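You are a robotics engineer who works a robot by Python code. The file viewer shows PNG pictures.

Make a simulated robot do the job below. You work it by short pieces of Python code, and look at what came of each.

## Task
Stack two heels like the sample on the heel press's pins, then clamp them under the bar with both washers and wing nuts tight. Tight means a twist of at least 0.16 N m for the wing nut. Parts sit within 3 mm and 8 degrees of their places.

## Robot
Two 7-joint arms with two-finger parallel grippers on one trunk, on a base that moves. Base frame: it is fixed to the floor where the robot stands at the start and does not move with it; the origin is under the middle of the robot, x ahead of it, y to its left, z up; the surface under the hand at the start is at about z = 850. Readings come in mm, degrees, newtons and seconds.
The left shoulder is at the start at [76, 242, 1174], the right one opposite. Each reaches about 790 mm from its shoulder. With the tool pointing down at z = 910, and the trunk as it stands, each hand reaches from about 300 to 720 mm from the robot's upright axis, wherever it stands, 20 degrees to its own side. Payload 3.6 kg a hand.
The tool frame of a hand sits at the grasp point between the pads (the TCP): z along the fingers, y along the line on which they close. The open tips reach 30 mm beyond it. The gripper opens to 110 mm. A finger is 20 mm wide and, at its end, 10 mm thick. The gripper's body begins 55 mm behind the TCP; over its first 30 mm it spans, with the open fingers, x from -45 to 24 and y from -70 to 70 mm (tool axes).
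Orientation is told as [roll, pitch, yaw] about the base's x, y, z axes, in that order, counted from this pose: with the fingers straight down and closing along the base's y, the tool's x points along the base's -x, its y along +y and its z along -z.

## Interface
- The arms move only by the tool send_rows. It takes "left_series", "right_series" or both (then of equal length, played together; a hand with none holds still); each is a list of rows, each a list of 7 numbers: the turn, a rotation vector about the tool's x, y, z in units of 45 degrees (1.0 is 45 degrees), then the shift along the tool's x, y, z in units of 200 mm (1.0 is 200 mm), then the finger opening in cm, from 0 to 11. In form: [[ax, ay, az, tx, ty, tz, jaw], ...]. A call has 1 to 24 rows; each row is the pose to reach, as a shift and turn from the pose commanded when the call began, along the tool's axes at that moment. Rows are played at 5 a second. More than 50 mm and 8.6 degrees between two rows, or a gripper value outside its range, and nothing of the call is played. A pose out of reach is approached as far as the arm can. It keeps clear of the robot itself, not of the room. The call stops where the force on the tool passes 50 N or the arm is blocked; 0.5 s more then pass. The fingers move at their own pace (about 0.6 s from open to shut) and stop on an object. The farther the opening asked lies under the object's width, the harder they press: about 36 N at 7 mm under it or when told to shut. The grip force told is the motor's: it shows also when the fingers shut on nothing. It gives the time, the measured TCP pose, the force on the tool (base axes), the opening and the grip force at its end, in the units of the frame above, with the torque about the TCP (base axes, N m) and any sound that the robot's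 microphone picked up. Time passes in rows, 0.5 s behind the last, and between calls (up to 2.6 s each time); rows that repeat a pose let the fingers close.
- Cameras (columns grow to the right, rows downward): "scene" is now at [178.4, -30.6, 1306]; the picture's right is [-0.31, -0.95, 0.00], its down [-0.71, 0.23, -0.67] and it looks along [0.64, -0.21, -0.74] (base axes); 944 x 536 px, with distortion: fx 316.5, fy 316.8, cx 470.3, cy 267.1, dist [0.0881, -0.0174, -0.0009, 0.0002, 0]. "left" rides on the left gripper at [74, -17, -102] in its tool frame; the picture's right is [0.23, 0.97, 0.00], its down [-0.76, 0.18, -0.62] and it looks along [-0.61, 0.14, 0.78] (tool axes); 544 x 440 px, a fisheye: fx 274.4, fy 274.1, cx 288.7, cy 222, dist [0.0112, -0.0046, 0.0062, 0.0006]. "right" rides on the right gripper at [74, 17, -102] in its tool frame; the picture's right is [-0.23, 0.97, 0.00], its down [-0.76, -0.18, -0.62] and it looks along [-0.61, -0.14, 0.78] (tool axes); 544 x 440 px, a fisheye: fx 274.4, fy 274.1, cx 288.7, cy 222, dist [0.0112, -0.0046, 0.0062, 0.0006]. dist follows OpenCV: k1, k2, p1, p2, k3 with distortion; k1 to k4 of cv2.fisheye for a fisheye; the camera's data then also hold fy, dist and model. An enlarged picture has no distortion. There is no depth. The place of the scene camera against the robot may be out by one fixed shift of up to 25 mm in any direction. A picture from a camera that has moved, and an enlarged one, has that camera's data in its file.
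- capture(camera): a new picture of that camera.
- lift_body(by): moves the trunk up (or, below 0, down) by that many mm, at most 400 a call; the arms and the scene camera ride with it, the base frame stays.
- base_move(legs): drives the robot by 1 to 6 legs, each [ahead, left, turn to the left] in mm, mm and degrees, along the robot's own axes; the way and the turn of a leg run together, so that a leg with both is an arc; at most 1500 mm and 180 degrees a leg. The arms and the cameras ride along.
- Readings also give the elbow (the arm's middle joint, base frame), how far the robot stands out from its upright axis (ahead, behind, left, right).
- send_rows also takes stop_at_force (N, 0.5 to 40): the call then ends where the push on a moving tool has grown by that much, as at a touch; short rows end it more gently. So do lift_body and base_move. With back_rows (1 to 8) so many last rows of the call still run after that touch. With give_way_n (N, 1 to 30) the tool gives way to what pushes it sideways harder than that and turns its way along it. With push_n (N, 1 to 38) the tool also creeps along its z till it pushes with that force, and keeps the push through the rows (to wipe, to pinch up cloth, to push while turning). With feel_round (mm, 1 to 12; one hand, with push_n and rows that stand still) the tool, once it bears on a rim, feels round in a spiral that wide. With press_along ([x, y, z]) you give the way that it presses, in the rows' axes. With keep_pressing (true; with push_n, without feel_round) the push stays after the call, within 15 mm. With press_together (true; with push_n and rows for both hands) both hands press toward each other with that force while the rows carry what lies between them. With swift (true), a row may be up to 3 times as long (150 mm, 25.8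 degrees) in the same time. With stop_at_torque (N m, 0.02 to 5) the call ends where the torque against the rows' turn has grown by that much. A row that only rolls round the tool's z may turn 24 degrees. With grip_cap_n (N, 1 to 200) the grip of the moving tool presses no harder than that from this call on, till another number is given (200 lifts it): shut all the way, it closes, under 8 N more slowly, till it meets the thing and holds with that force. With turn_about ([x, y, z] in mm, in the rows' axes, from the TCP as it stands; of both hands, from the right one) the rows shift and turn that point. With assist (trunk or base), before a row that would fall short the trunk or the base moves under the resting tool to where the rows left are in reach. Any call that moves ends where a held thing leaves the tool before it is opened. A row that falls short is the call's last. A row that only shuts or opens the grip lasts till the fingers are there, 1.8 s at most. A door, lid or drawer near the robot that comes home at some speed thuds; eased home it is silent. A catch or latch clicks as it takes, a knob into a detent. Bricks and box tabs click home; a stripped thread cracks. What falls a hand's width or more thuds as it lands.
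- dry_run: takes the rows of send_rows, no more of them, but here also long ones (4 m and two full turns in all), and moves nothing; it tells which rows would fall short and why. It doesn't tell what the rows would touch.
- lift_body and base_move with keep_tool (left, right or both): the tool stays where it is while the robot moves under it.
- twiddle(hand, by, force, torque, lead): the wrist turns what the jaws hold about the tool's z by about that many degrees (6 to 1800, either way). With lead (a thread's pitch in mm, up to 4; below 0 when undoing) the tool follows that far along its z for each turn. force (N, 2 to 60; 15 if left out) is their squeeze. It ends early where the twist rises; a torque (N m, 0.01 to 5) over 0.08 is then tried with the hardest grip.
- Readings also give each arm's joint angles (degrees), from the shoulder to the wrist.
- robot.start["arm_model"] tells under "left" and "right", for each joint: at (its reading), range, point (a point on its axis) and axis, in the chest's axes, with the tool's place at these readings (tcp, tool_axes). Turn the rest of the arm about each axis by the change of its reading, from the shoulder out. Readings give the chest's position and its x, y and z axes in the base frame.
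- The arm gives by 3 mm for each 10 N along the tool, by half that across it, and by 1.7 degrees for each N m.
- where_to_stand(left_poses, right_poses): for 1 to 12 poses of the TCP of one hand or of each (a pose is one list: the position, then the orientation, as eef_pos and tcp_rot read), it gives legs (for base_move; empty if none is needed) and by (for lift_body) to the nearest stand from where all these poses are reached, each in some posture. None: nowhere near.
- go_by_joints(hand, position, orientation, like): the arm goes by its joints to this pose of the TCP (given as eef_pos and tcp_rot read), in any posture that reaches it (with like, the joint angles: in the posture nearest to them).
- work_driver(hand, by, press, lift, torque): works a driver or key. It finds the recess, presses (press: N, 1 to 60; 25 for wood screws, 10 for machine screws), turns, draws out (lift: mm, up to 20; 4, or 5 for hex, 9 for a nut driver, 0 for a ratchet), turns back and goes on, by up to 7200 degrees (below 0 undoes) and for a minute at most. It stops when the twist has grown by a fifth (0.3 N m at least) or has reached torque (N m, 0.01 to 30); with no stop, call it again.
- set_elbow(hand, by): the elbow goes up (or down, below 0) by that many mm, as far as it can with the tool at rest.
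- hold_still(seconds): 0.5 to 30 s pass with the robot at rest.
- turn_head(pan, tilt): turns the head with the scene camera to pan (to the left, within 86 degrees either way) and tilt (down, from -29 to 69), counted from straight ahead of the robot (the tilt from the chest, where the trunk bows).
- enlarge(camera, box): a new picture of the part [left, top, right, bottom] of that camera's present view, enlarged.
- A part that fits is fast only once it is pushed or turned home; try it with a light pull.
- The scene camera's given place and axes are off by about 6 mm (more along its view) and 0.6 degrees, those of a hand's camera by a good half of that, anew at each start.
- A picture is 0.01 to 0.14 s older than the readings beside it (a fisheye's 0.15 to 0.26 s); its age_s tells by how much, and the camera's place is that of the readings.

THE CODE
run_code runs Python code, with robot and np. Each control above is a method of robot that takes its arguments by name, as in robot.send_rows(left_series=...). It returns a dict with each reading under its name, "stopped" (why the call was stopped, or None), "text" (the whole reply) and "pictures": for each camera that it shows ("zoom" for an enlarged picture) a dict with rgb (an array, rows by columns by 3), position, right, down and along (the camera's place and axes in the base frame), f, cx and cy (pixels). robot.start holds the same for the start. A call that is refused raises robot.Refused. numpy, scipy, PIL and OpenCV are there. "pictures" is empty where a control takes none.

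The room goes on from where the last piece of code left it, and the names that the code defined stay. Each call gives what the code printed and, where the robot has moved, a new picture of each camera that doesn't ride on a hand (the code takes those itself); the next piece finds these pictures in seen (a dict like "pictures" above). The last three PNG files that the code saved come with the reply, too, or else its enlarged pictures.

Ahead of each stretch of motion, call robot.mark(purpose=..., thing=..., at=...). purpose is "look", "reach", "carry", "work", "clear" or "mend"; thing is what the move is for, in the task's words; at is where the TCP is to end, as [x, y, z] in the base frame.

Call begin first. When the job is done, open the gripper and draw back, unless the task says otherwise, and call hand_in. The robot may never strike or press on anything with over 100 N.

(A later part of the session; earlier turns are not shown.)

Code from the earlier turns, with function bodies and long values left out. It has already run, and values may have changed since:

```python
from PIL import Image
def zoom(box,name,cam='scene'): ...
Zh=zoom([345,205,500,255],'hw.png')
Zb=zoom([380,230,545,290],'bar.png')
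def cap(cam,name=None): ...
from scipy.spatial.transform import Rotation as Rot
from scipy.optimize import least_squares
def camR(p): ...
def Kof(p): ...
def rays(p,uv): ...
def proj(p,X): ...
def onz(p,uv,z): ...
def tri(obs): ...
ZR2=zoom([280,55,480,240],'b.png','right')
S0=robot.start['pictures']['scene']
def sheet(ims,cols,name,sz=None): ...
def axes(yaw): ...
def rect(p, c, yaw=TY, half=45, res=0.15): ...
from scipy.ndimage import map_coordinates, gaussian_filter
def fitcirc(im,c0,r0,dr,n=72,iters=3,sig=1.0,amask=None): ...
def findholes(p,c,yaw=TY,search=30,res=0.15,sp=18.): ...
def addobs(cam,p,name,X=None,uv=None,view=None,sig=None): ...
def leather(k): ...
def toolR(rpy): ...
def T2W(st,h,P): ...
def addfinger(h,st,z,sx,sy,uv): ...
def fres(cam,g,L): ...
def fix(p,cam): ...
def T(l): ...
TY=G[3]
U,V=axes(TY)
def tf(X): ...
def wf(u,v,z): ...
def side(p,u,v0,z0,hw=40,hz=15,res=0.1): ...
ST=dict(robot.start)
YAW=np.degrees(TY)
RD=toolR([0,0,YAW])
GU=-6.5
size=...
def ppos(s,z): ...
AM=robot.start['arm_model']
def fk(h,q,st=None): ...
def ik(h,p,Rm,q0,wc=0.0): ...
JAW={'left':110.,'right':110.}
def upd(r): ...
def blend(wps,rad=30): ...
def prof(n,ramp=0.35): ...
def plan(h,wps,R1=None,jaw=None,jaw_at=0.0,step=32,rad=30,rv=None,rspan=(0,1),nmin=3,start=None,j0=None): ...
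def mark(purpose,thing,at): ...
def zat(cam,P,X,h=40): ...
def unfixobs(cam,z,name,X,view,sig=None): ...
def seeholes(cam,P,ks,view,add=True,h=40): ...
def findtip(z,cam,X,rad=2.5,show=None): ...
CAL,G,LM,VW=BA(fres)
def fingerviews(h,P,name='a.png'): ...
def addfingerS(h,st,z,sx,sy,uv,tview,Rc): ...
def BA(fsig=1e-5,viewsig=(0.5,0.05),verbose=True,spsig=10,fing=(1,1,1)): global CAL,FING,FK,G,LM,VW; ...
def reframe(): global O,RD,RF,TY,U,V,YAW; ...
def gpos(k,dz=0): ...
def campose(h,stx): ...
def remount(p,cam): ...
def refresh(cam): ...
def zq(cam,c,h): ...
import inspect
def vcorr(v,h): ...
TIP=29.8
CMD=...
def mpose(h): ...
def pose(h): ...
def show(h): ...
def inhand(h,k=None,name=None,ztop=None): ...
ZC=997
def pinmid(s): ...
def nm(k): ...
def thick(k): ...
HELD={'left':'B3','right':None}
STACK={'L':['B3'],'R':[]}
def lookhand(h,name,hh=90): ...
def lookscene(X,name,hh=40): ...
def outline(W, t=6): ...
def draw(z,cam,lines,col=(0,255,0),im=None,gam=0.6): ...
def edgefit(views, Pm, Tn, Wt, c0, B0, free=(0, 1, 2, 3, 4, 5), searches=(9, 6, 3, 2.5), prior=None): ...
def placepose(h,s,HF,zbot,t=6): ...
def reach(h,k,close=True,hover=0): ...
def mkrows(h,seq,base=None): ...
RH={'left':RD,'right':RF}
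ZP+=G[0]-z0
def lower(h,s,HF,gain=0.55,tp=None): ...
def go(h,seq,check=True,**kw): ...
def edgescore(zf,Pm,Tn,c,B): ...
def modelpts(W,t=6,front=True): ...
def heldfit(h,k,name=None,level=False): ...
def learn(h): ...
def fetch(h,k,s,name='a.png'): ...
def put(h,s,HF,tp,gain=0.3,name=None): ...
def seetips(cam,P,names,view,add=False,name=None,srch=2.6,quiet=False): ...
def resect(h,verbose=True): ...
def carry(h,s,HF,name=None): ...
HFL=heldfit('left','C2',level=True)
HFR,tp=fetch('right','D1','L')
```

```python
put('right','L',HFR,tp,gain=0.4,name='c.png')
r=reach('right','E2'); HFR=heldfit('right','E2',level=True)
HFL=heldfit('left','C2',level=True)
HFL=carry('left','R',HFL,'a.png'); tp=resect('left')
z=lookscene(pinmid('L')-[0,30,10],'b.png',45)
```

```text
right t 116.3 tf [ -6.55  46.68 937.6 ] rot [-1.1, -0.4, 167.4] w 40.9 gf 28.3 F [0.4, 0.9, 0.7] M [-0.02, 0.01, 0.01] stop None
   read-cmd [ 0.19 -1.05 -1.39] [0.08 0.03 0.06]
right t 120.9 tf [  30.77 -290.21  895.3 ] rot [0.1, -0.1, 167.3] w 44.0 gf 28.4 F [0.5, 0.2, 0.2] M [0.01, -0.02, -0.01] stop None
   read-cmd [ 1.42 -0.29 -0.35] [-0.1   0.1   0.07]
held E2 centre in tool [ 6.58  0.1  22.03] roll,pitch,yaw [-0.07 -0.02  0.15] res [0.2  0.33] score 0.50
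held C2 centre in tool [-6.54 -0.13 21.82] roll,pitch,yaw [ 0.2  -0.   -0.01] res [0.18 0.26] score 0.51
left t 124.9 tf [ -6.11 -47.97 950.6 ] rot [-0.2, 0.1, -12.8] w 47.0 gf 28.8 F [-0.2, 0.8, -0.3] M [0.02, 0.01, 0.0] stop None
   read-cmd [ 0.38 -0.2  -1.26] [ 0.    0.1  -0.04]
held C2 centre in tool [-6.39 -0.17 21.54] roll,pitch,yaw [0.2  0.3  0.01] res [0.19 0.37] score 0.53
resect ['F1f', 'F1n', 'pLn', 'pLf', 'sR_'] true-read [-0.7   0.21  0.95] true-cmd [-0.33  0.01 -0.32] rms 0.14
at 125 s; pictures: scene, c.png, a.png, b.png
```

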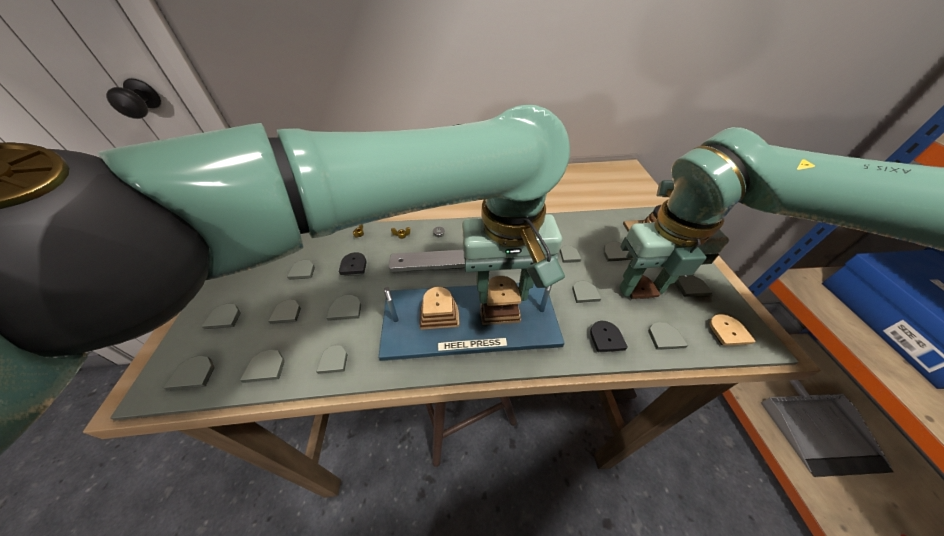

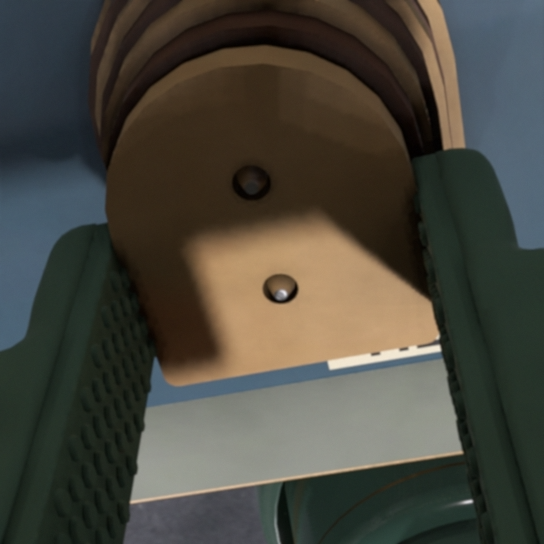

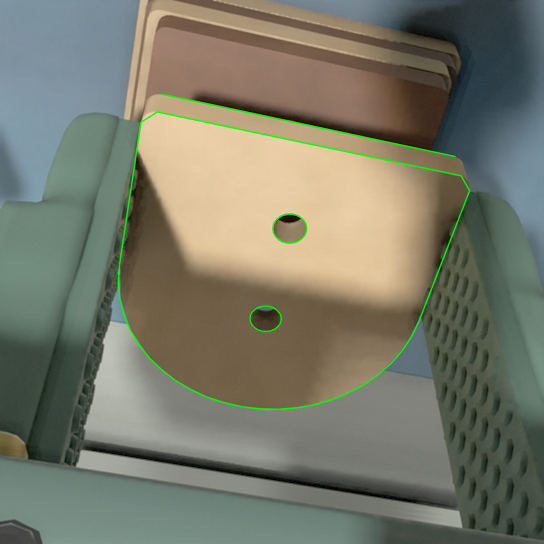

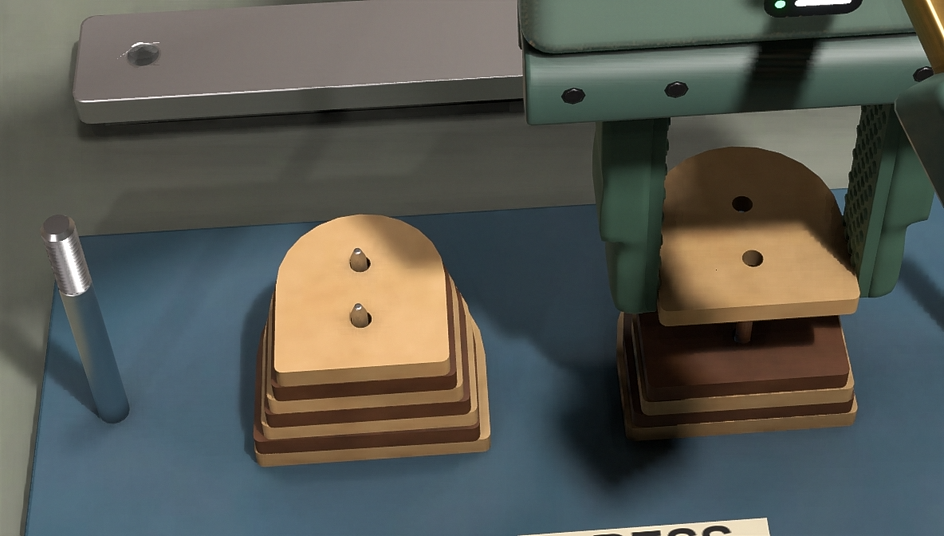

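```python
def gpos(k,dz=0): t=tf(LM[k]); return wf(t[0]+GU,t[1],G[0]-6-1+TIP+dz+(3 if k in('C3','F1') else 0))
src=inspect.getsource(heldfit) if False else None
def heldfit(h,k,name=None,level=False):
    P=refresh(h); sg=1 if h=='left' else -1; t=thick(k); p,Rm=mpose(h)
    c=p+Rm@[sg*GU,0,TIP-1.5-t+(3 if t==8 else 0)]; z=zat(h,P,c+(Rm@[-sg,0,0])*2,70); zf=fix(z,h)
    B0=np.array([Rm@[-sg,0,0],Rm@[0,sg,0],Rm@[0,0,-1]]); best=None; M=modelpts(size[k],t,front=(h=='left'))
    f=np.stack([gaussian_filter(np.log(zf['rgb'][...,i].astype(float)+15),1.3) for i in range(3)],-1)
    uv=proj(zf,c+M[0]@B0); tt=proj(zf,c+(M[0]+0.1*M[1])@B0)-uv; tt/=np.linalg.norm(tt,axis=1)[:,None]; n=np.c_[-tt[:,1],tt[:,0]]
    cand=[]
    for pit in ((0,) if level else (0,2,4,6,-2)):
        B1=Rot.from_rotvec(np.radians([0,pit,0])).as_matrix().T@B0
        for du in np.arange(-4,4.1,0.4):
            for dz in (-3,-1.5,0,1.5):
                cc=c+du*B0[0]+dz*B0[2]; uv=proj(zf,cc+M[0]@B1)
                v=[f[np.clip((uv+s*n)[:,1].round().astype(int),0,543),np.clip((uv+s*n)[:,0].round().astype(int),0,543)] for s in(-1.6,1.6)]
                cand.append((np.mean(np.sqrt(np.minimum(np.linalg.norm(v[1]-v[0],axis=1),0.3))),cc,B1))
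    cand.sort(key=lambda x:-x[0])
    for _,cc,B1 in cand[:5]:
        o=edgefit([zf],*M,cc,B1,prior=[30,1,3,0.3,0.1 if level else 30,1],searches=(5,3,2.5)); s=edgescore(zf,M[0],M[1],o[0],o[1])
        if best is None or s>best[0]: best=(s,o)
    c,B,x,e=best[1]
    ct=Rm.T@(c-p); Bt=B@Rm; ang=Rot.from_matrix(B0@B.T).as_rotvec(degrees=True)
    print('held',k,'centre in tool',ct,'roll,pitch,yaw',ang,'res',e,'score %.2f'%best[0])
    if name: Image.fromarray(draw(z,h,[c+l@B for l in outline(size[k],t)])).save(name)
    return ct,Bt
put('left','R',HFL,tp,gain=0.4,name='c.png')
HFL,tp=fetch('left','C3','L')
z=lookscene(pinmid('L')-[0,30,10],'b.png',45)
```

```text
left t 126.4 tf [ -7.09 -48.6  926.6 ] rot [-0.2, -0.4, -12.7] w 47.0 gf 28.9 F [0.1, -1.4, 3.0] M [0.02, 0.02, 0.01] stop None
   read-cmd [-0.64 -0.87 -0.39] [-0.   -0.1   0.08]
learn [-0.13  0.42  0.  ]
left t 130.7 tf [120.28 199.6  898.3 ] rot [0.1, 0.1, -12.8] w 40.8 gf 28.3 F [0.6, -0.4, 0.7] M [0.01, -0.01, 0.01] stop None
   read-cmd [ 0.33 -0.33 -0.35] [ 0.1   0.1  -0.03]
held C3 centre in tool [-7.17 -0.04 23.07] roll,pitch,yaw [-0.45 -0.01  0.06] res [0.2  0.32] score 0.53
left t 133.6 tf [ -7.13  47.88 954.3 ] rot [0.3, -0.2, -12.6] w 40.8 gf 28.0 F [-0.2, 0.5, -0.8] M [0.02, -0.01, 0.01] stop None
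   read-cmd [ 0.09  0.04 -0.92] [-0.15 -0.21  0.24]
held C3 centre in tool [-7.4  -0.1  25.24] roll,pitch,yaw [-0.06  4.4  -0.15] res [0.12 0.27] score 0.54
resect ['pRn', 'pRf', 'sL_', 'sR_'] true-read [ 0.01 -0.49  1.06] true-cmd [ 0.1  -0.45  0.14] rms 0.15
at 134 s; pictures: scene, c.png, a.png, b.png
```

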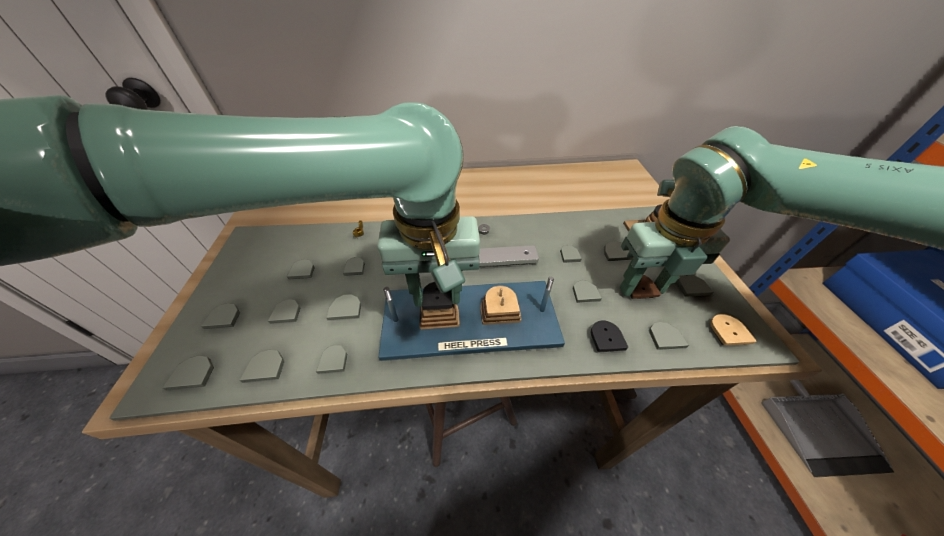

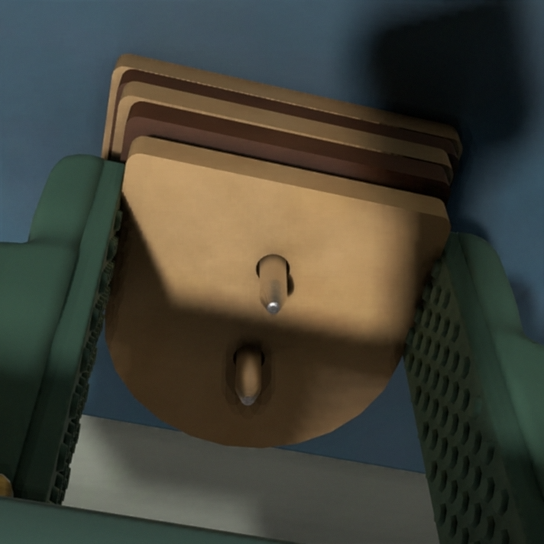

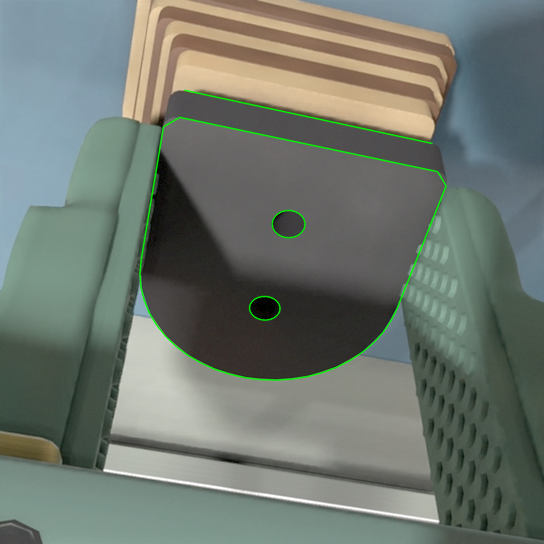

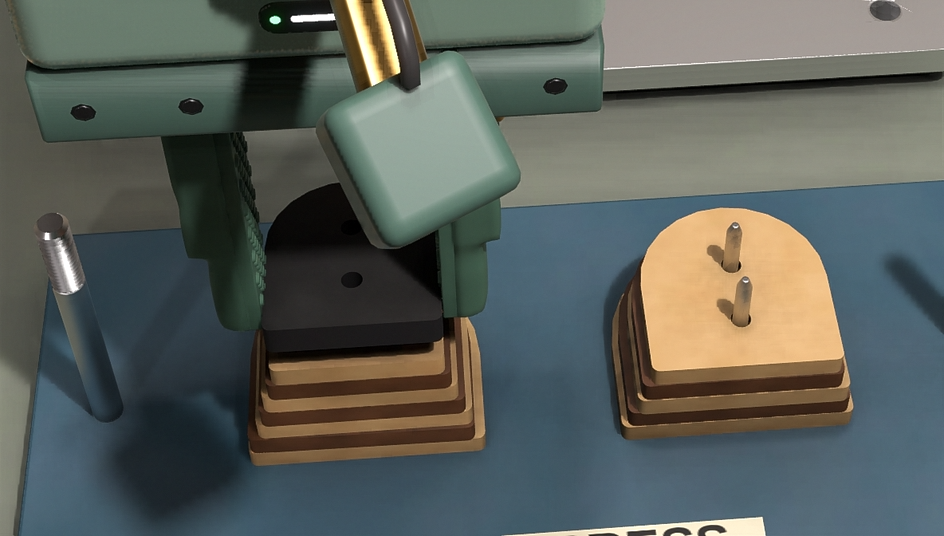

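```python
put('left','L',HFL,tp,gain=0.4,name='c.png')
ZhF=fix(Zh,'scene'); ZbF=fix(Zb,'scene'); ZR2F=dict(ZR2); ZR2F['position'],Rm_=campose('right',robot.start); ZR2F['right'],ZR2F['down'],ZR2F['along']=Rm_.T; ZR2F=fix(ZR2F,'right')
for n,a,b in (('w1',(ZhF,(568,264)),(ZR2F,(222,488))),('w2',(ZhF,(847,249)),(ZR2F,(124,489))),('bar hole R',(ZbF,(840,222)),(ZR2F,(54,416)))):
    X,e=tri([a,b]); print(n,tf(X),e)
print('bar hole L',tf(onz(ZbF,(117,263),876.8)),'R',tf(onz(ZbF,(840,222),876.8)))
print('nuts',tf(onz(ZhF,[(79,263),(339,272)],871)))
z=lookscene(pinmid('L')-[0,30,10],'b.png',45)
```

```text
left t 134.8 tf [ -9.84  46.75 947.9 ] rot [0.0, -4.3, -12.5] w 40.8 gf 28.4 F [0.4, 0.9, 0.7] M [0.01, -0.04, 0.02] stop None
   read-cmd [-0.47 -1.28  0.17] [-0.05  0.1   0.12]
w1 [208.71  45.89 867.05] [0.45 0.45]
w2 [208.28 -46.12 868.21] [0.03 0.03]
bar hole R [ 123.42 -115.11  876.02] [0.17 0.17]
bar hole L [[122.34 115.14 876.8 ]] R [[ 122.48 -114.92  876.8 ]]
nuts [[217.66 204.67 871.  ]
 [206.6  120.01 871.  ]]
at 135 s; pictures: scene, c.png, b.png
```

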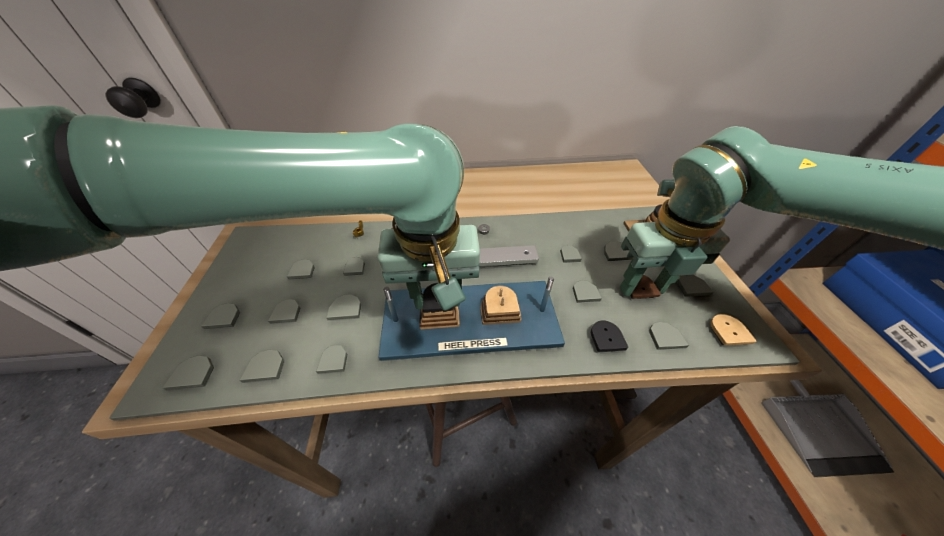

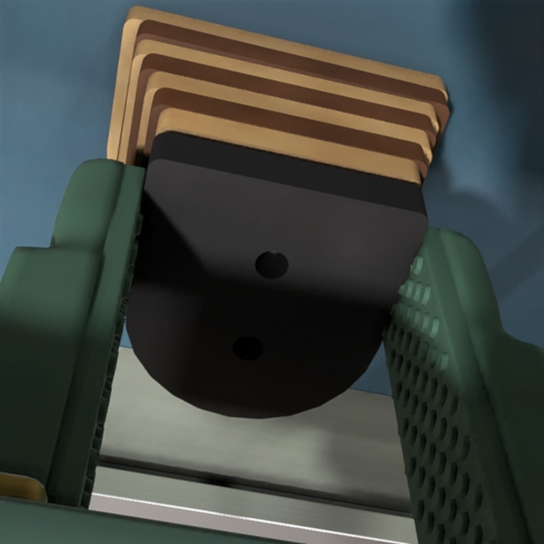

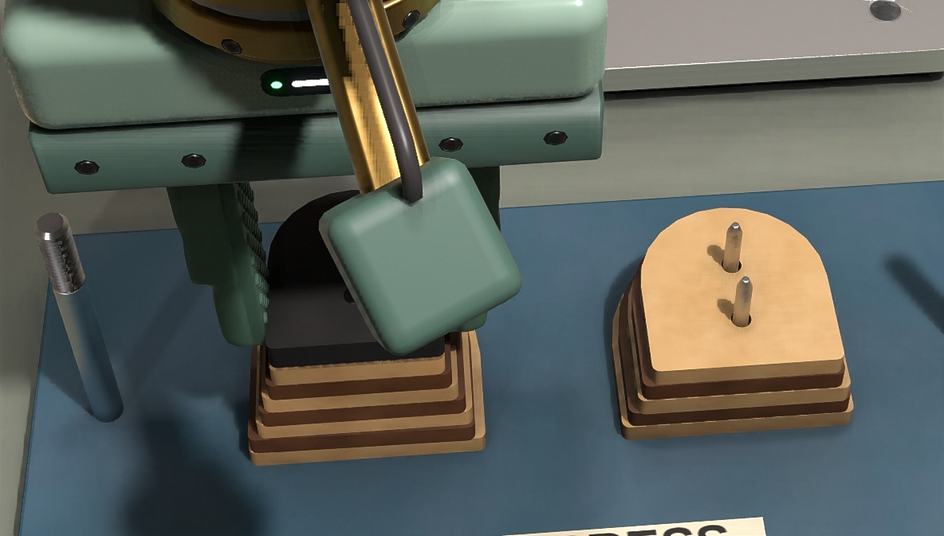

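```python
def rp(yaw): return [0,0,YAW+yaw]
cands={'bar':wf(123,0,893),'w1':wf(208,46,895),'w2':wf(208,-46,895),'n1':wf(217,205,895),'n2':wf(207,120,895),'sL':wf(-2.5,115,980),'sR':wf(-2.5,-115,980)}
for h,q0 in (('left',ST['left_joint angles']),('right',ST['right_joint angles'])):
    for n,p in cands.items():
        for dz in (0,90):
            q,e=ik(h,p+[0,0,dz],RH[h],q0,1.0); print(h,n,dz,p.round(0),q.round(0),round(e,1))
for kw in (dict(left_poses=[[*cands[n],*rp(0)] for n in('w1','n1','sL')]),dict(right_poses=[[*cands[n],*rp(180)] for n in('w2','n2','sR','bar')]),
  dict(left_poses=[[*cands[n],*rp(0)] for n in('w1','n1','sL','n2','sR')]),
  dict(left_poses=[[*cands[n],*rp(0)] for n in('w1','n1','sL')],right_poses=[[*cands[n],*rp(180)] for n in('w2','n2','sR','bar')])):
    kw={k:[[float(x) for x in p] for p in v] for k,v in kw.items()}
    r=robot.where_to_stand(**kw); print(r['text'])
```

```text
left bar 0 [ 584. -152.  893.] [ 88. -23. -90.  28. 109. -94.  67.] 46.1
left bar 90 [ 584. -152.  893.] [  98.  -23.  -90.   29.  122. -103.   72.] 41.0
left w1 0 [ 677. -126.  895.] [ 90. -23. -90.  16. 109. -88.  53.] 92.5
left w1 90 [ 677. -126.  895.] [ 99. -23. -90.  17. 118. -97.  57.] 87.2
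left w2 0 [ 657. -216.  895.] [ 89. -23. -90.  27. 106. -85.  63.] 127.6
left w2 90 [ 657. -216.  895.] [ 98. -23. -90.  28. 116. -92.  66.] 122.6
left n1 0 [721.  27. 895.] [ 90. -13. -90.  11. 112. -90.  38.] 71.0
left n1 90 [721.  27. 895.] [  98.  -13.  -84.   11.  115. -101.   43.] 65.5
left n2 0 [692. -54. 895.] [ 90. -20. -94.  11. 115. -89.  45.] 74.2
left n2 90 [692. -54. 895.] [  98.  -20.  -83.   11.  113. -101.   50.] 68.7
left sL 0 [487. -12. 980.] [  98.    9.  -90.   85.  124. -109.   98.] 0.0
left sL 90 [487. -12. 980.] [ 110.    8.  -89.   82.  138. -115.  100.] 0.0
left sR 0 [ 436. -236.  980.] [  98.  -23.  -90.   58.  121. -103.  101.] 42.9
left sR 90 [ 436. -236.  980.] [ 112.  -23.  -90.   57.  136. -106.  101.] 45.0
right bar 0 [ 584. -152.  893.] [  96.   23. -103.   70. -114.   90.   33.] 0.0
right bar 90 [ 584. -152.  893.] [ 106.   24. -103.   73. -111.   99.   30.] 0.0
right w1 0 [ 677. -126.  895.] [  90.   -5.  -86.   11. -126.   97.    0.] 14.0
right w1 90 [ 677. -126.  895.] [  99.   -5.  -88.   11. -127.  108.   -5.] 8.2
right w2 0 [ 657. -216.  895.] [  93.   14. -101.   36. -111.   94.    6.] 0.0
right w2 90 [ 657. -216.  895.] [ 103.   17. -102.   42. -111.  103.    4.] 0.0
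right n1 0 [721.  27. 895.] [  90.  -17.  -89.   11. -122.   88.   16.] 87.0
right n1 90 [721.  27. 895.] [  99.  -17.  -90.   11. -121.   98.   11.] 81.5
right n2 0 [692. -54. 895.] [  90.  -11.  -87.   11. -125.   94.    8.] 41.2
right n2 90 [692. -54. 895.] [  99.  -12.  -88.   11. -125.  104.    3.] 35.6
right sL 0 [487. -12. 980.] [ 108.   12. -102.   88. -110.   96.   59.] 0.0
right sL 90 [487. -12. 980.] [ 118.   12. -100.   86. -104.  104.   52.] 0.0
right sR 0 [ 436. -236.  980.] [ 107.   54. -101.  118. -119.  101.   44.] 0.0
right sR 90 [ 436. -236.  980.] [ 118.   54.  -98.  115. -113.  113.   37.] 0.0
legs: [[150.0, -75.0, 0.0], [0.0, 0.0, -15.0]]
by: 0.0
legs: [[150.0, 150.0, 0.0]]
by: 0.0
legs: [[150.0, -75.0, 0.0], [0.0, 0.0, -15.0]]
by: 0.0
legs: None
by: None
at 135 s; pictures: scene
```

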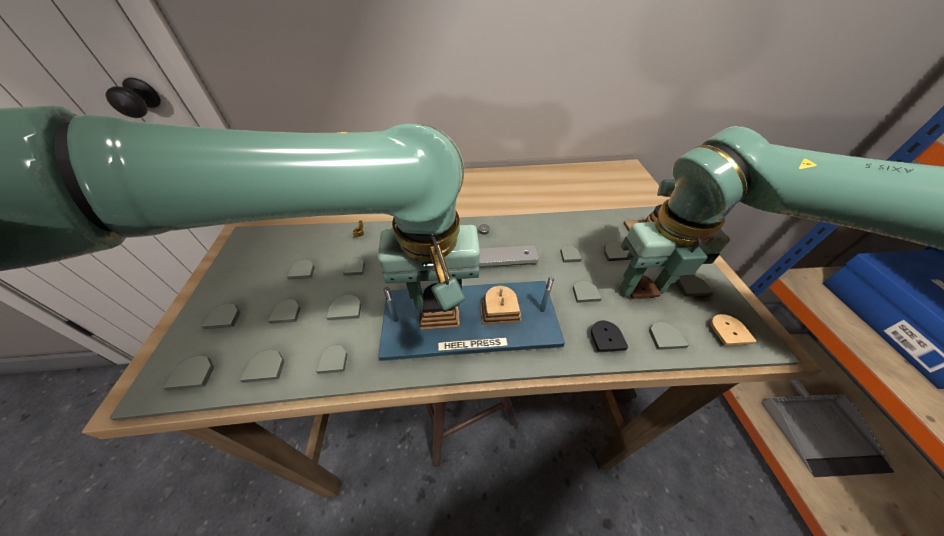

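```python
S0F=fix(S0,'scene')
print('feet',tf(onz(S0F,[(437,463),(335,495),(603,467),(515,425),(313,460)],0)))
print('table edge',tf(onz(S0F,[(85,432),(822,371),(470,391)],858)))
print('robot',tf(np.array([2.4,1.7,0])))
z=zq('scene',(470,445),88); Image.fromarray((255*(z['rgb']/255.)**0.6).astype(np.uint8)).save('a.png')
def stand(du,dv,dyaw):
    c=np.array(ST['chest position'])-[2.4,1.7,0]; C=np.array(ST['chest axes']); Rz=Rot.from_euler('z',dyaw,degrees=True).as_matrix()
    return {'chest position':np.array([2.4,1.7,0])+du*U+dv*V+Rz@c,'chest axes':C@Rz.T}
def ikst(h,p,Rm,q0,st):
    lo,hi=np.array(AM[h]['range']).T
    def f(q):
        a,b,_=fk(h,q,st); return np.r_[(a-p),Rot.from_matrix(Rm.T@b).as_rotvec()*300,1.0*((q-(lo+hi)/2)/((hi-lo)/2))**4]
    s=least_squares(f,np.clip(q0,lo+.1,hi-.1),bounds=(lo,hi),max_nfev=40); return s.x,np.linalg.norm(s.fun[:6])
for du,dv,dy in ((110,20,-13),(130,30,-13),(110,30,-6),(130,50,-13),(120,40,-8),(150,40,-13)):
    st_=stand(du,dv,dy); print(du,dv,dy)
    for h,q0,ns in (('left',[95,10,-90,70,118,-105,80],('w1','n1','n2','sL','sR')),('right',[100,20,-100,70,-115,95,30],('w2','n2','sR','bar','sL'))):
        out=[]
        for n in ns:
            q,e=ikst(h,cands[n],RH[h],q0,st_); out.append('%s j2 %.0f j4 %.0f e%.0f'%(n,q[1],q[3],e))
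        print('   ',h,' | '.join(out))
```

```text
feet [[ -16.25  113.76    0.  ]
 [ -70.49  441.61    0.  ]
 [ -67.69 -452.49    0.  ]
 [  79.4  -177.49    0.  ]
 [  35.1   537.79    0.  ]]
table edge [[-115.73  463.71  858.  ]
 [-115.69 -465.87  858.  ]
 [-114.94    9.23  858.  ]]
robot [-478.1    21.28    0.  ]
110 20 -13
    left w1 j2 1 j4 54 e0 | n1 j2 25 j4 70 e0 | n2 j2 14 j4 66 e0 | sL j2 28 j4 124 e0 | sR j2 -14 j4 82 e0
    right w2 j2 14 j4 66 e0 | n2 j2 -23 j4 20 e3 | sR j2 43 j4 130 e0 | bar j2 15 j4 87 e0 | sL j2 -1 j4 100 e0
130 30 -13
    left w1 j2 2 j4 60 e0 | n1 j2 27 j4 77 e0 | n2 j2 15 j4 72 e0 | sL j2 25 j4 126 e0 | sR j2 -16 j4 83 e0
    right w2 j2 18 j4 74 e0 | n2 j2 -13 j4 41 e0 | sR j2 46 j4 135 e0 | bar j2 18 j4 94 e0 | sL j2 0 j4 105 e0
110 30 -6
    left w1 j2 -18 j4 29 e0 | n1 j2 10 j4 56 e0 | n2 j2 -1 j4 51 e0 | sL j2 18 j4 116 e0 | sR j2 -23 j4 74 e9
    right w2 j2 28 j4 78 e0 | n2 j2 -2 j4 50 e0 | sR j2 56 j4 138 e0 | bar j2 27 j4 97 e0 | sL j2 9 j4 109 e0
130 50 -13
    left w1 j2 -2 j4 56 e0 | n1 j2 24 j4 75 e0 | n2 j2 12 j4 70 e0 | sL j2 21 j4 124 e0 | sR j2 -20 j4 77 e0
    right w2 j2 21 j4 76 e0 | n2 j2 -8 j4 48 e0 | sR j2 51 j4 136 e0 | bar j2 21 j4 96 e0 | sL j2 4 j4 109 e0
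120 40 -8
    left w1 j2 -12 j4 41 e0 | n1 j2 15 j4 64 e0 | n2 j2 3 j4 58 e0 | sL j2 18 j4 118 e0 | sR j2 -23 j4 75 e6
    right w2 j2 27 j4 80 e0 | n2 j2 -2 j4 52 e0 | sR j2 56 j4 138 e0 | bar j2 26 j4 99 e0 | sL j2 8 j4 110 e0
150 40 -13
    left w1 j2 3 j4 66 e0 | n1 j2 28 j4 83 e0 | n2 j2 16 j4 78 e0 | sL j2 22 j4 129 e0 | sR j2 -19 j4 84 e0
    right w2 j2 22 j4 82 e0 | n2 j2 -7 j4 54 e0 | sR j2 49 j4 140 e0 | bar j2 20 j4 100 e0 | sL j2 1 j4 110 e0
at 135 s; pictures: a.png
```

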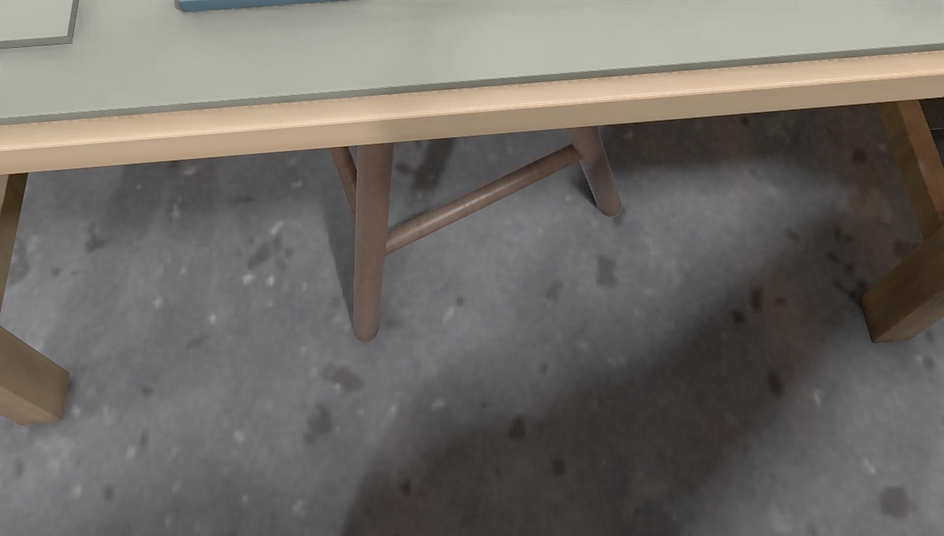

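```python
h='left'; p0,Ra=pose(h); w=wf(60,230,1030)
mark('clear','black top piece of the left heel',w)
seq=[(p0,Ra,51)]+plan(h,[[*p0[:2],1015],w],RD,step=40,rad=45,j0=51,rspan=(0.1,0.8))
r=go(h,seq,gain=0.0); HELD[h]=None
HFR=heldfit('right','E2',level=True)
HFR=carry('right','R',HFR,'a.png'); tp=resect('right')
z=lookscene(pinmid('L')-[0,30,10],'b.png',45)
P=refresh('right'); Image.fromarray(P['rgb']).save('c.png'); PRhover=P
```

```text
left t 137.4 tf [  59.46  230.42 1030.1 ] rot [-0.2, -0.1, -12.7] w 50.7 gf 0.0 F [-0.2, 0.6, 0.4] M [0.01, -0.04, 0.02] stop None
   read-cmd [-0.54  0.42  0.1 ] [-0.2  -0.1   0.07]
held E2 centre in tool [ 6.71  0.14 21.74] roll,pitch,yaw [-0.01 -0.36  0.06] res [0.17 0.36] score 0.50
right t 140.5 tf [ -5.98 -47.63 951.  ] rot [0.0, -0.2, 167.3] w 44.0 gf 28.7 F [-1.3, 0.0, 0.1] M [-0.02, -0.02, -0.01] stop None
   read-cmd [ 0.54  0.19 -0.82] [-0.01 -0.16  0.14]
held E2 centre in tool [ 6.59  0.12 22.07] roll,pitch,yaw [-0.17 -0.17  0.19] res [0.18 0.46] score 0.51
resect ['F1f', 'F1n', 'sL_', 'sR_'] true-read [-0.49 -0.28  2.11] true-cmd [ 0.05 -0.09  1.28] rms 0.23
at 141 s; pictures: scene, a.png, b.png, c.png
```

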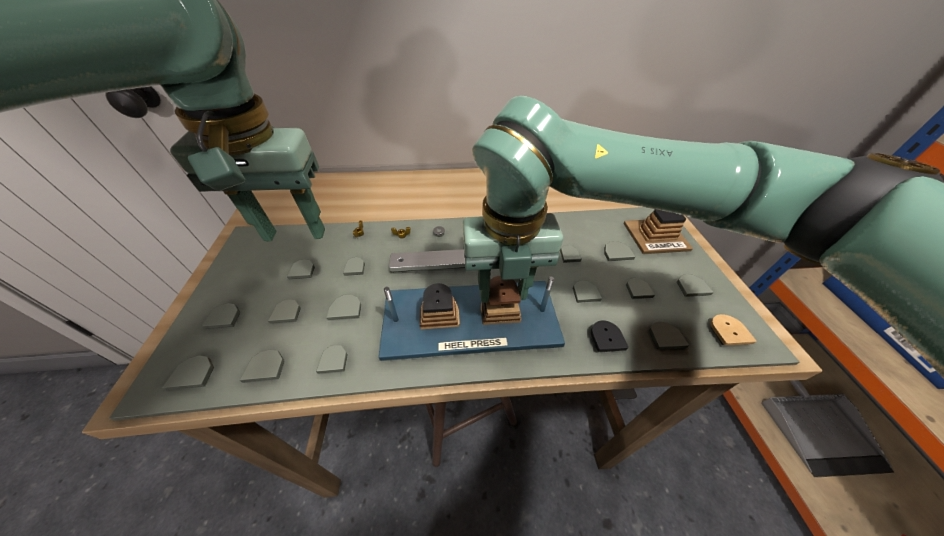

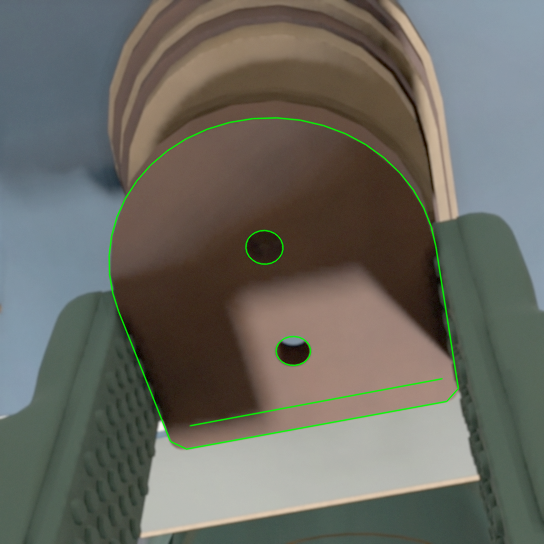

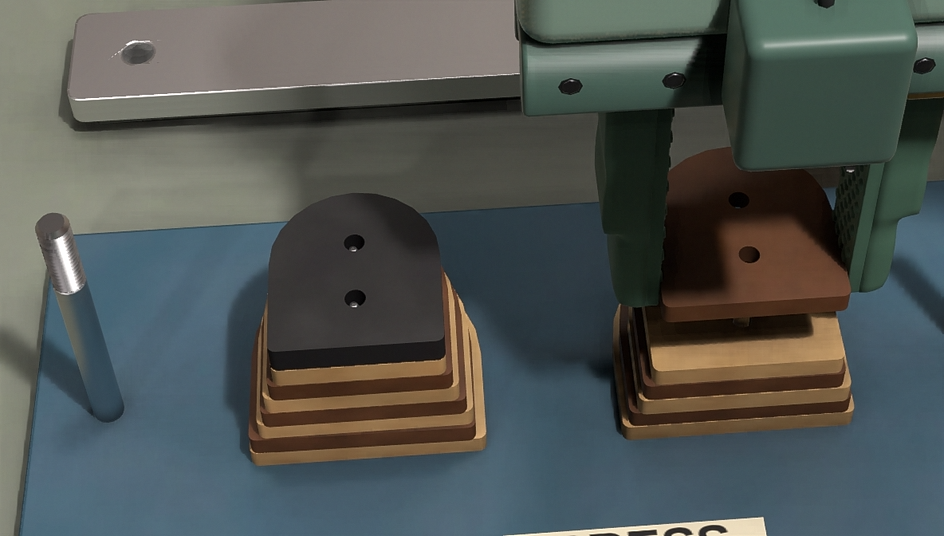

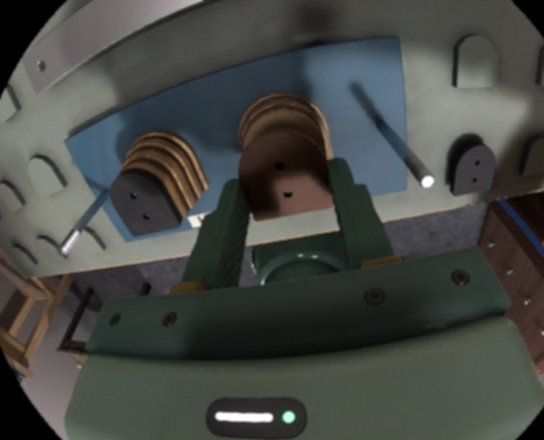

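```python
Zbase=zq('right',(305,255),60); Image.fromarray((255*(Zbase['rgb']/255.)**0.5).astype(np.uint8)).save('c.png')
put('right','R',HFR,tp,gain=0.4)
HFR,tp=fetch('right','F3','R')
z=lookscene(pinmid('R')-[0,0,10],'b.png',35)
```

```text
right t 142.0 tf [ -5.31 -46.97 933.1 ] rot [0.1, -0.1, 167.3] w 44.0 gf 28.7 F [-0.5, 0.2, 2.4] M [0.03, 0.02, 0.01] stop None
   read-cmd [1.16 0.93 0.14] [-0.27 -0.07  0.26]
right t 146.5 tf [ -59.67 -381.57  895.9 ] rot [-0.3, 0.0, 167.1] w 40.9 gf 27.9 F [-0.8, -0.2, 0.1] M [-0.01, -0.01, 0.0] stop None
   read-cmd [ 0.29 -1.59  0.25] [ 0.3  -0.   -0.13]
held F3 centre in tool [ 7.13  0.13 21.55] roll,pitch,yaw [ 0.05 -0.47 -0.08] res [0.19 0.63] score 0.50
right t 150.3 tf [ -6.17 -47.26 950.6 ] rot [0.1, -0.2, 167.1] w 40.9 gf 28.5 F [0.1, -0.1, 0.4] M [-0.01, -0.01, 0.01] stop None
   read-cmd [ 0.73  0.57 -1.06] [-0.06 -0.27 -0.21]
held F3 centre in tool [ 7.12  0.16 21.61] roll,pitch,yaw [-0.61 -0.12  0.29] res [0.28 0.59] score 0.49
resect ['F1f', 'F1n', 'sR_'] true-read [0.52 0.13 2.06] true-cmd [1.25 0.71 1.  ] rms 0.20
at 150 s; pictures: scene, c.png, a.png, b.png
```

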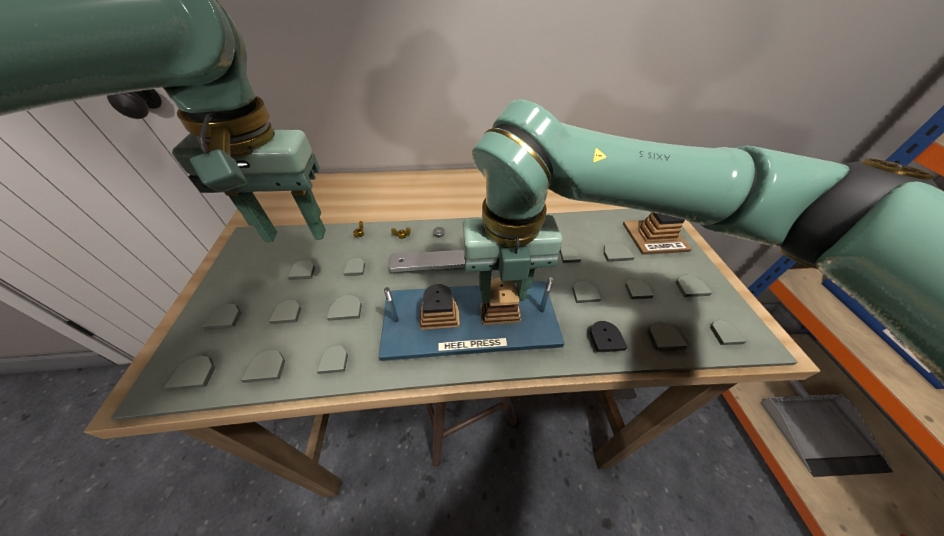

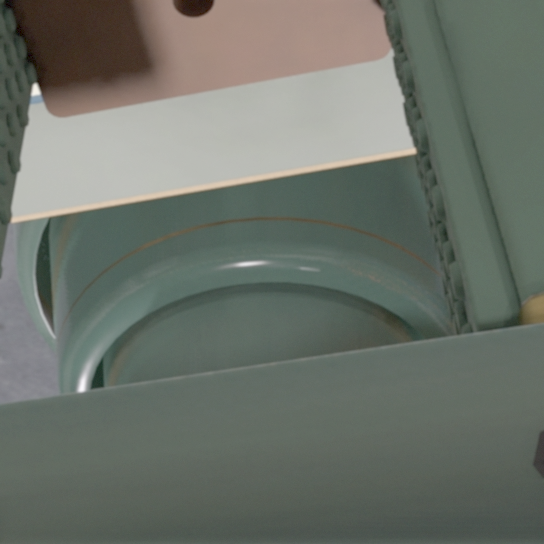

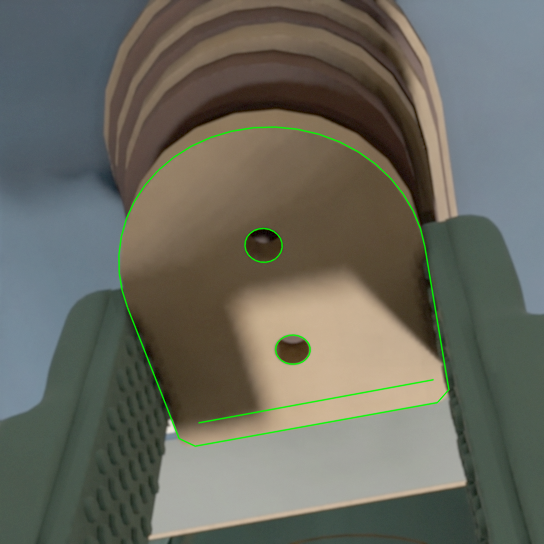

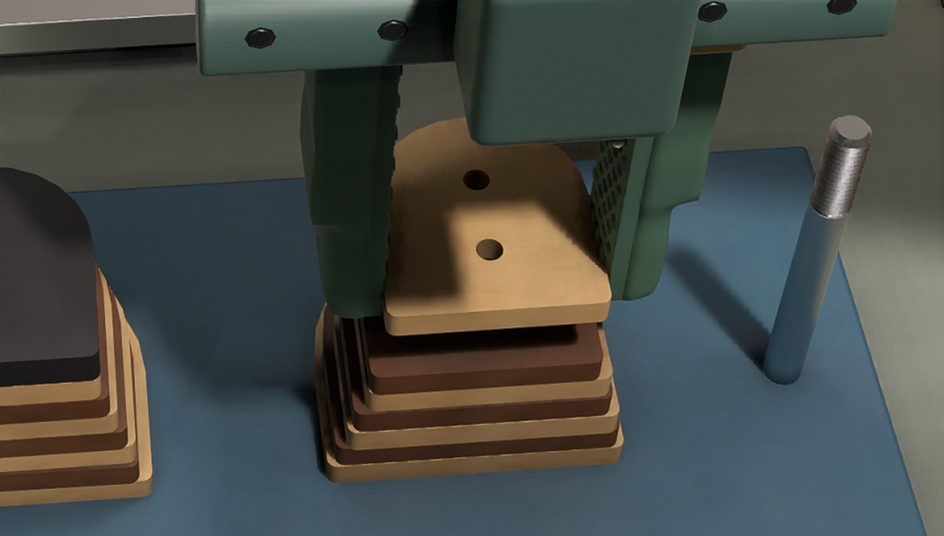

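```python
def scenecheck(h,HF):
    S=refresh('scene'); o=seetips('scene',S,['sL_','sR_'],'x',quiet=True,srch=2.0)
    off={n:(X-LM[n]) for n,X in o.items()}
    ct,Bt=HF; p,Rm=CMD[h]; c=p+Rm@ct; z=zat('scene',S,c,30); zf=fix(z,'scene')
    hs,sc=findholes(zf,c,yaw=TY,search=4,sp=17)
    v=tf(c)[1]; w=(v+115)/230; oo=off['sL_']*w+off['sR_']*(1-w) if len(off)==2 else list(off.values())[0]
    d=(hs[0][0]+hs[1][0])/2-c-oo; rel=(c-zf['position'])[:2]/(zf['position'][2]-c[2])
    print('scene: stud offs',{n:(x@np.array([U,V]).T).round(2) for n,x in off.items()},'held offset',d@np.array([U,V]).T,'rel',np.r_[rel,0]@np.array([U,V]).T,'score %.2f'%sc,[round(float(a[1]),2) for a in hs])
    return d,rel
d,rel=scenecheck('right',HFR)
o=seetips('right',refresh('right'),['sL_','sR_'],'x',srch=3,name='a.png')
```

```text
scene: stud offs {'sL_': array([-0.03,  0.22]), 'sR_': array([-0.11, -0.11])} held offset [-1.27  0.37] rel [ 0.78 -0.2 ] score 0.91 [2.52, 2.54]
sL_ [ 1.3  -0.15] 2.91 0.017 True
sR_ [0.54 0.81] 2.96 0.012 True
at 150 s; pictures: a.png
```

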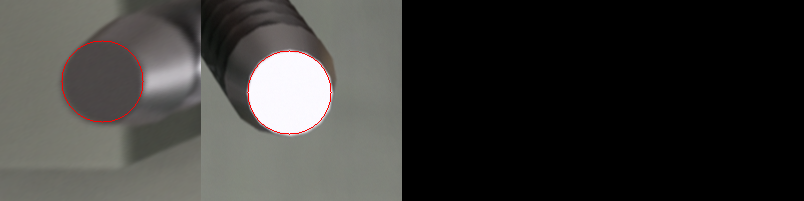

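```python
put('right','R',HFR,CMD['right'][0],gain=0.0,name='c.png')
HFR,tp=fetch('right','F1','R')
d,rel=scenecheck('right',HFR)
o=seetips('right',refresh('right'),['sL_','sR_'],'x',srch=3)
z=lookscene(pinmid('R')-[0,0,10],'b.png',35)
```

```text
right t 151.4 tf [ -6.39 -47.62 938.5 ] rot [-0.4, -0.2, 167.2] w 40.9 gf 28.1 F [-0.6, -0.9, 2.0] M [-0.07, 0.02, -0.05] stop None
   read-cmd [ 0.63  0.38 -0.45] [-0.21  0.08  0.27]
learn [0.11 0.3  0.  ]
right t 155.2 tf [ -57.76 -200.97  897.1 ] rot [-0.1, -0.2, 167.1] w 40.9 gf 27.8 F [0.3, 0.7, -0.2] M [0.0, -0.03, 0.02] stop None
   read-cmd [ 2.23 -1.05 -1.55] [ 0.1   0.2  -0.13]
held F1 centre in tool [ 6.49  0.01 22.13] roll,pitch,yaw [-0.68 -0.35  0.02] res [0.21 0.5 ] score 0.48
right t 157.7 tf [ -7.1  -47.68 953.8 ] rot [-0.4, -0.3, 167.2] w 40.9 gf 28.3 F [-0.2, -0.5, -0.1] M [0.0, 0.01, 0.04] stop None
   read-cmd [-0.8   0.54 -0.41] [-0.28 -0.05 -0.  ]
held F1 centre in tool [ 6.4  -0.   22.35] roll,pitch,yaw [-0.63  0.08  0.13] res [0.24 0.75] score 0.48
resect ['sL_', 'sR_'] true-read [ 0.34 -0.6   0.41] true-cmd [-0.46 -0.06 -0.  ] rms 0.03
scene: stud offs {'sL_': array([-0.14,  0.17]), 'sR_': array([-0.21, -0.06])} held offset [-1.01 -0.01] rel [ 0.78 -0.2 ] score 0.88 [2.53, 2.53]
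sL_ [ 0.04 -0.13] 2.92 0.02 True
sR_ [-0.08  0.8 ] 2.96 0.013 True
at 158 s; pictures: scene, c.png, a.png, b.png
```

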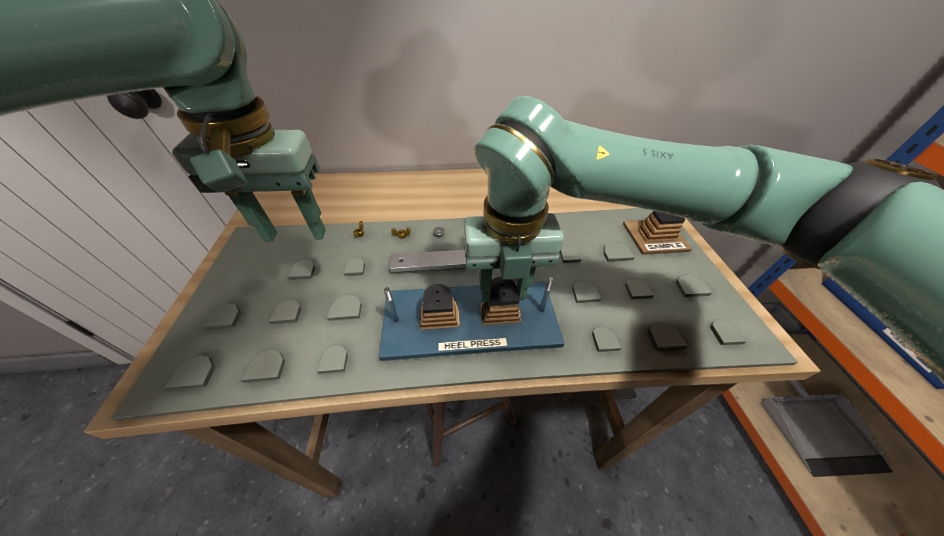

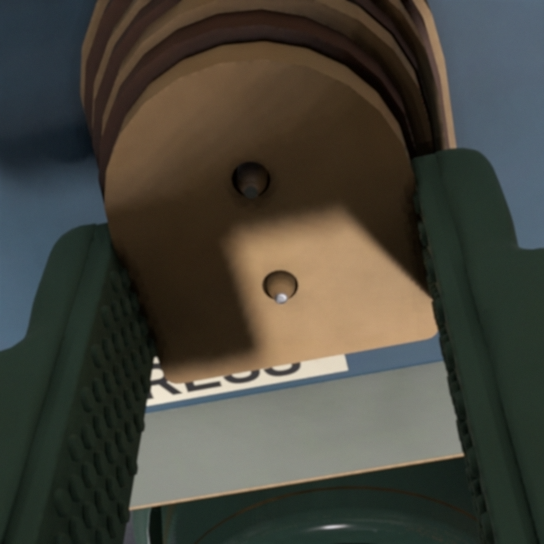

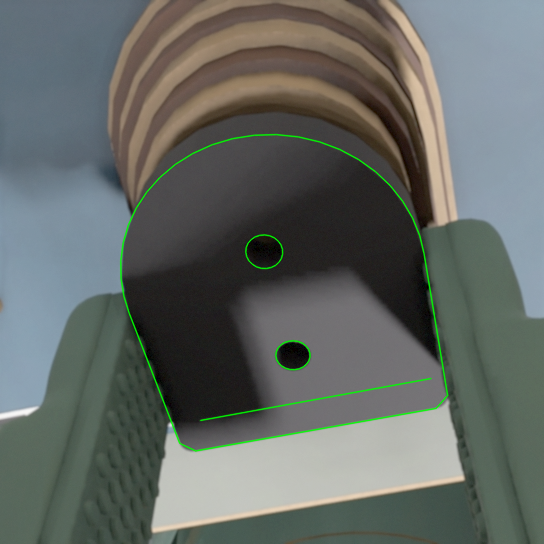

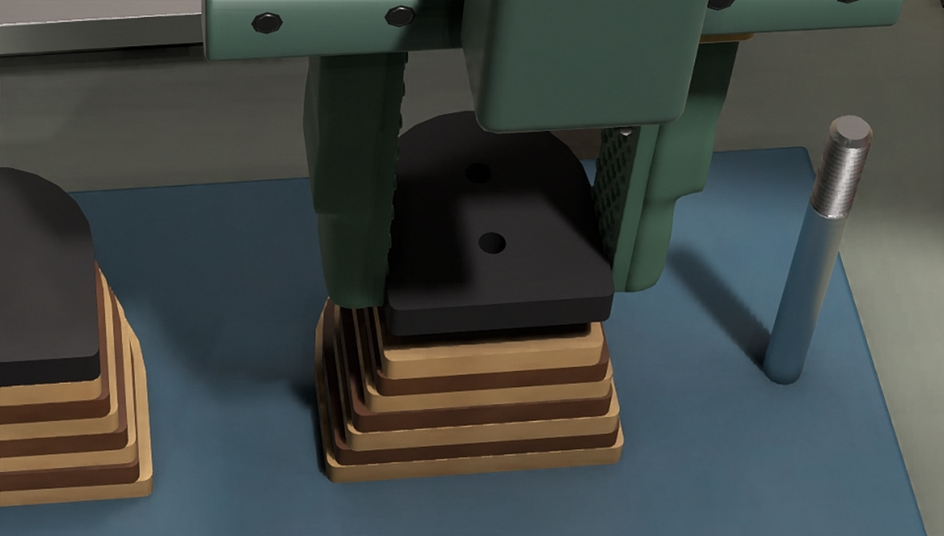

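```python
put('right','R',HFR,tp,gain=1.0)
z=lookscene(pinmid('R')-[0,0,10],'b.png',35)
im,back=rect(ZbF,wf(122.5,0,876.8),TY,half=140,res=0.2)
Image.fromarray(im[550:850]).save('a.png')
Image.fromarray(side(ZbF,107.5,100,872,hw=45)).save('c.png')
```

```text
right t 158.6 tf [ -6.84 -48.34 946.  ] rot [-0.4, 0.0, 167.2] w 40.9 gf 28.1 F [-0.6, 0.6, -0.7] M [0.03, -0.02, 0.01] stop None
   read-cmd [-0.47 -0.13  0.53] [-0.23  0.08  0.11]
at 159 s; pictures: scene, b.png, a.png, c.png
```

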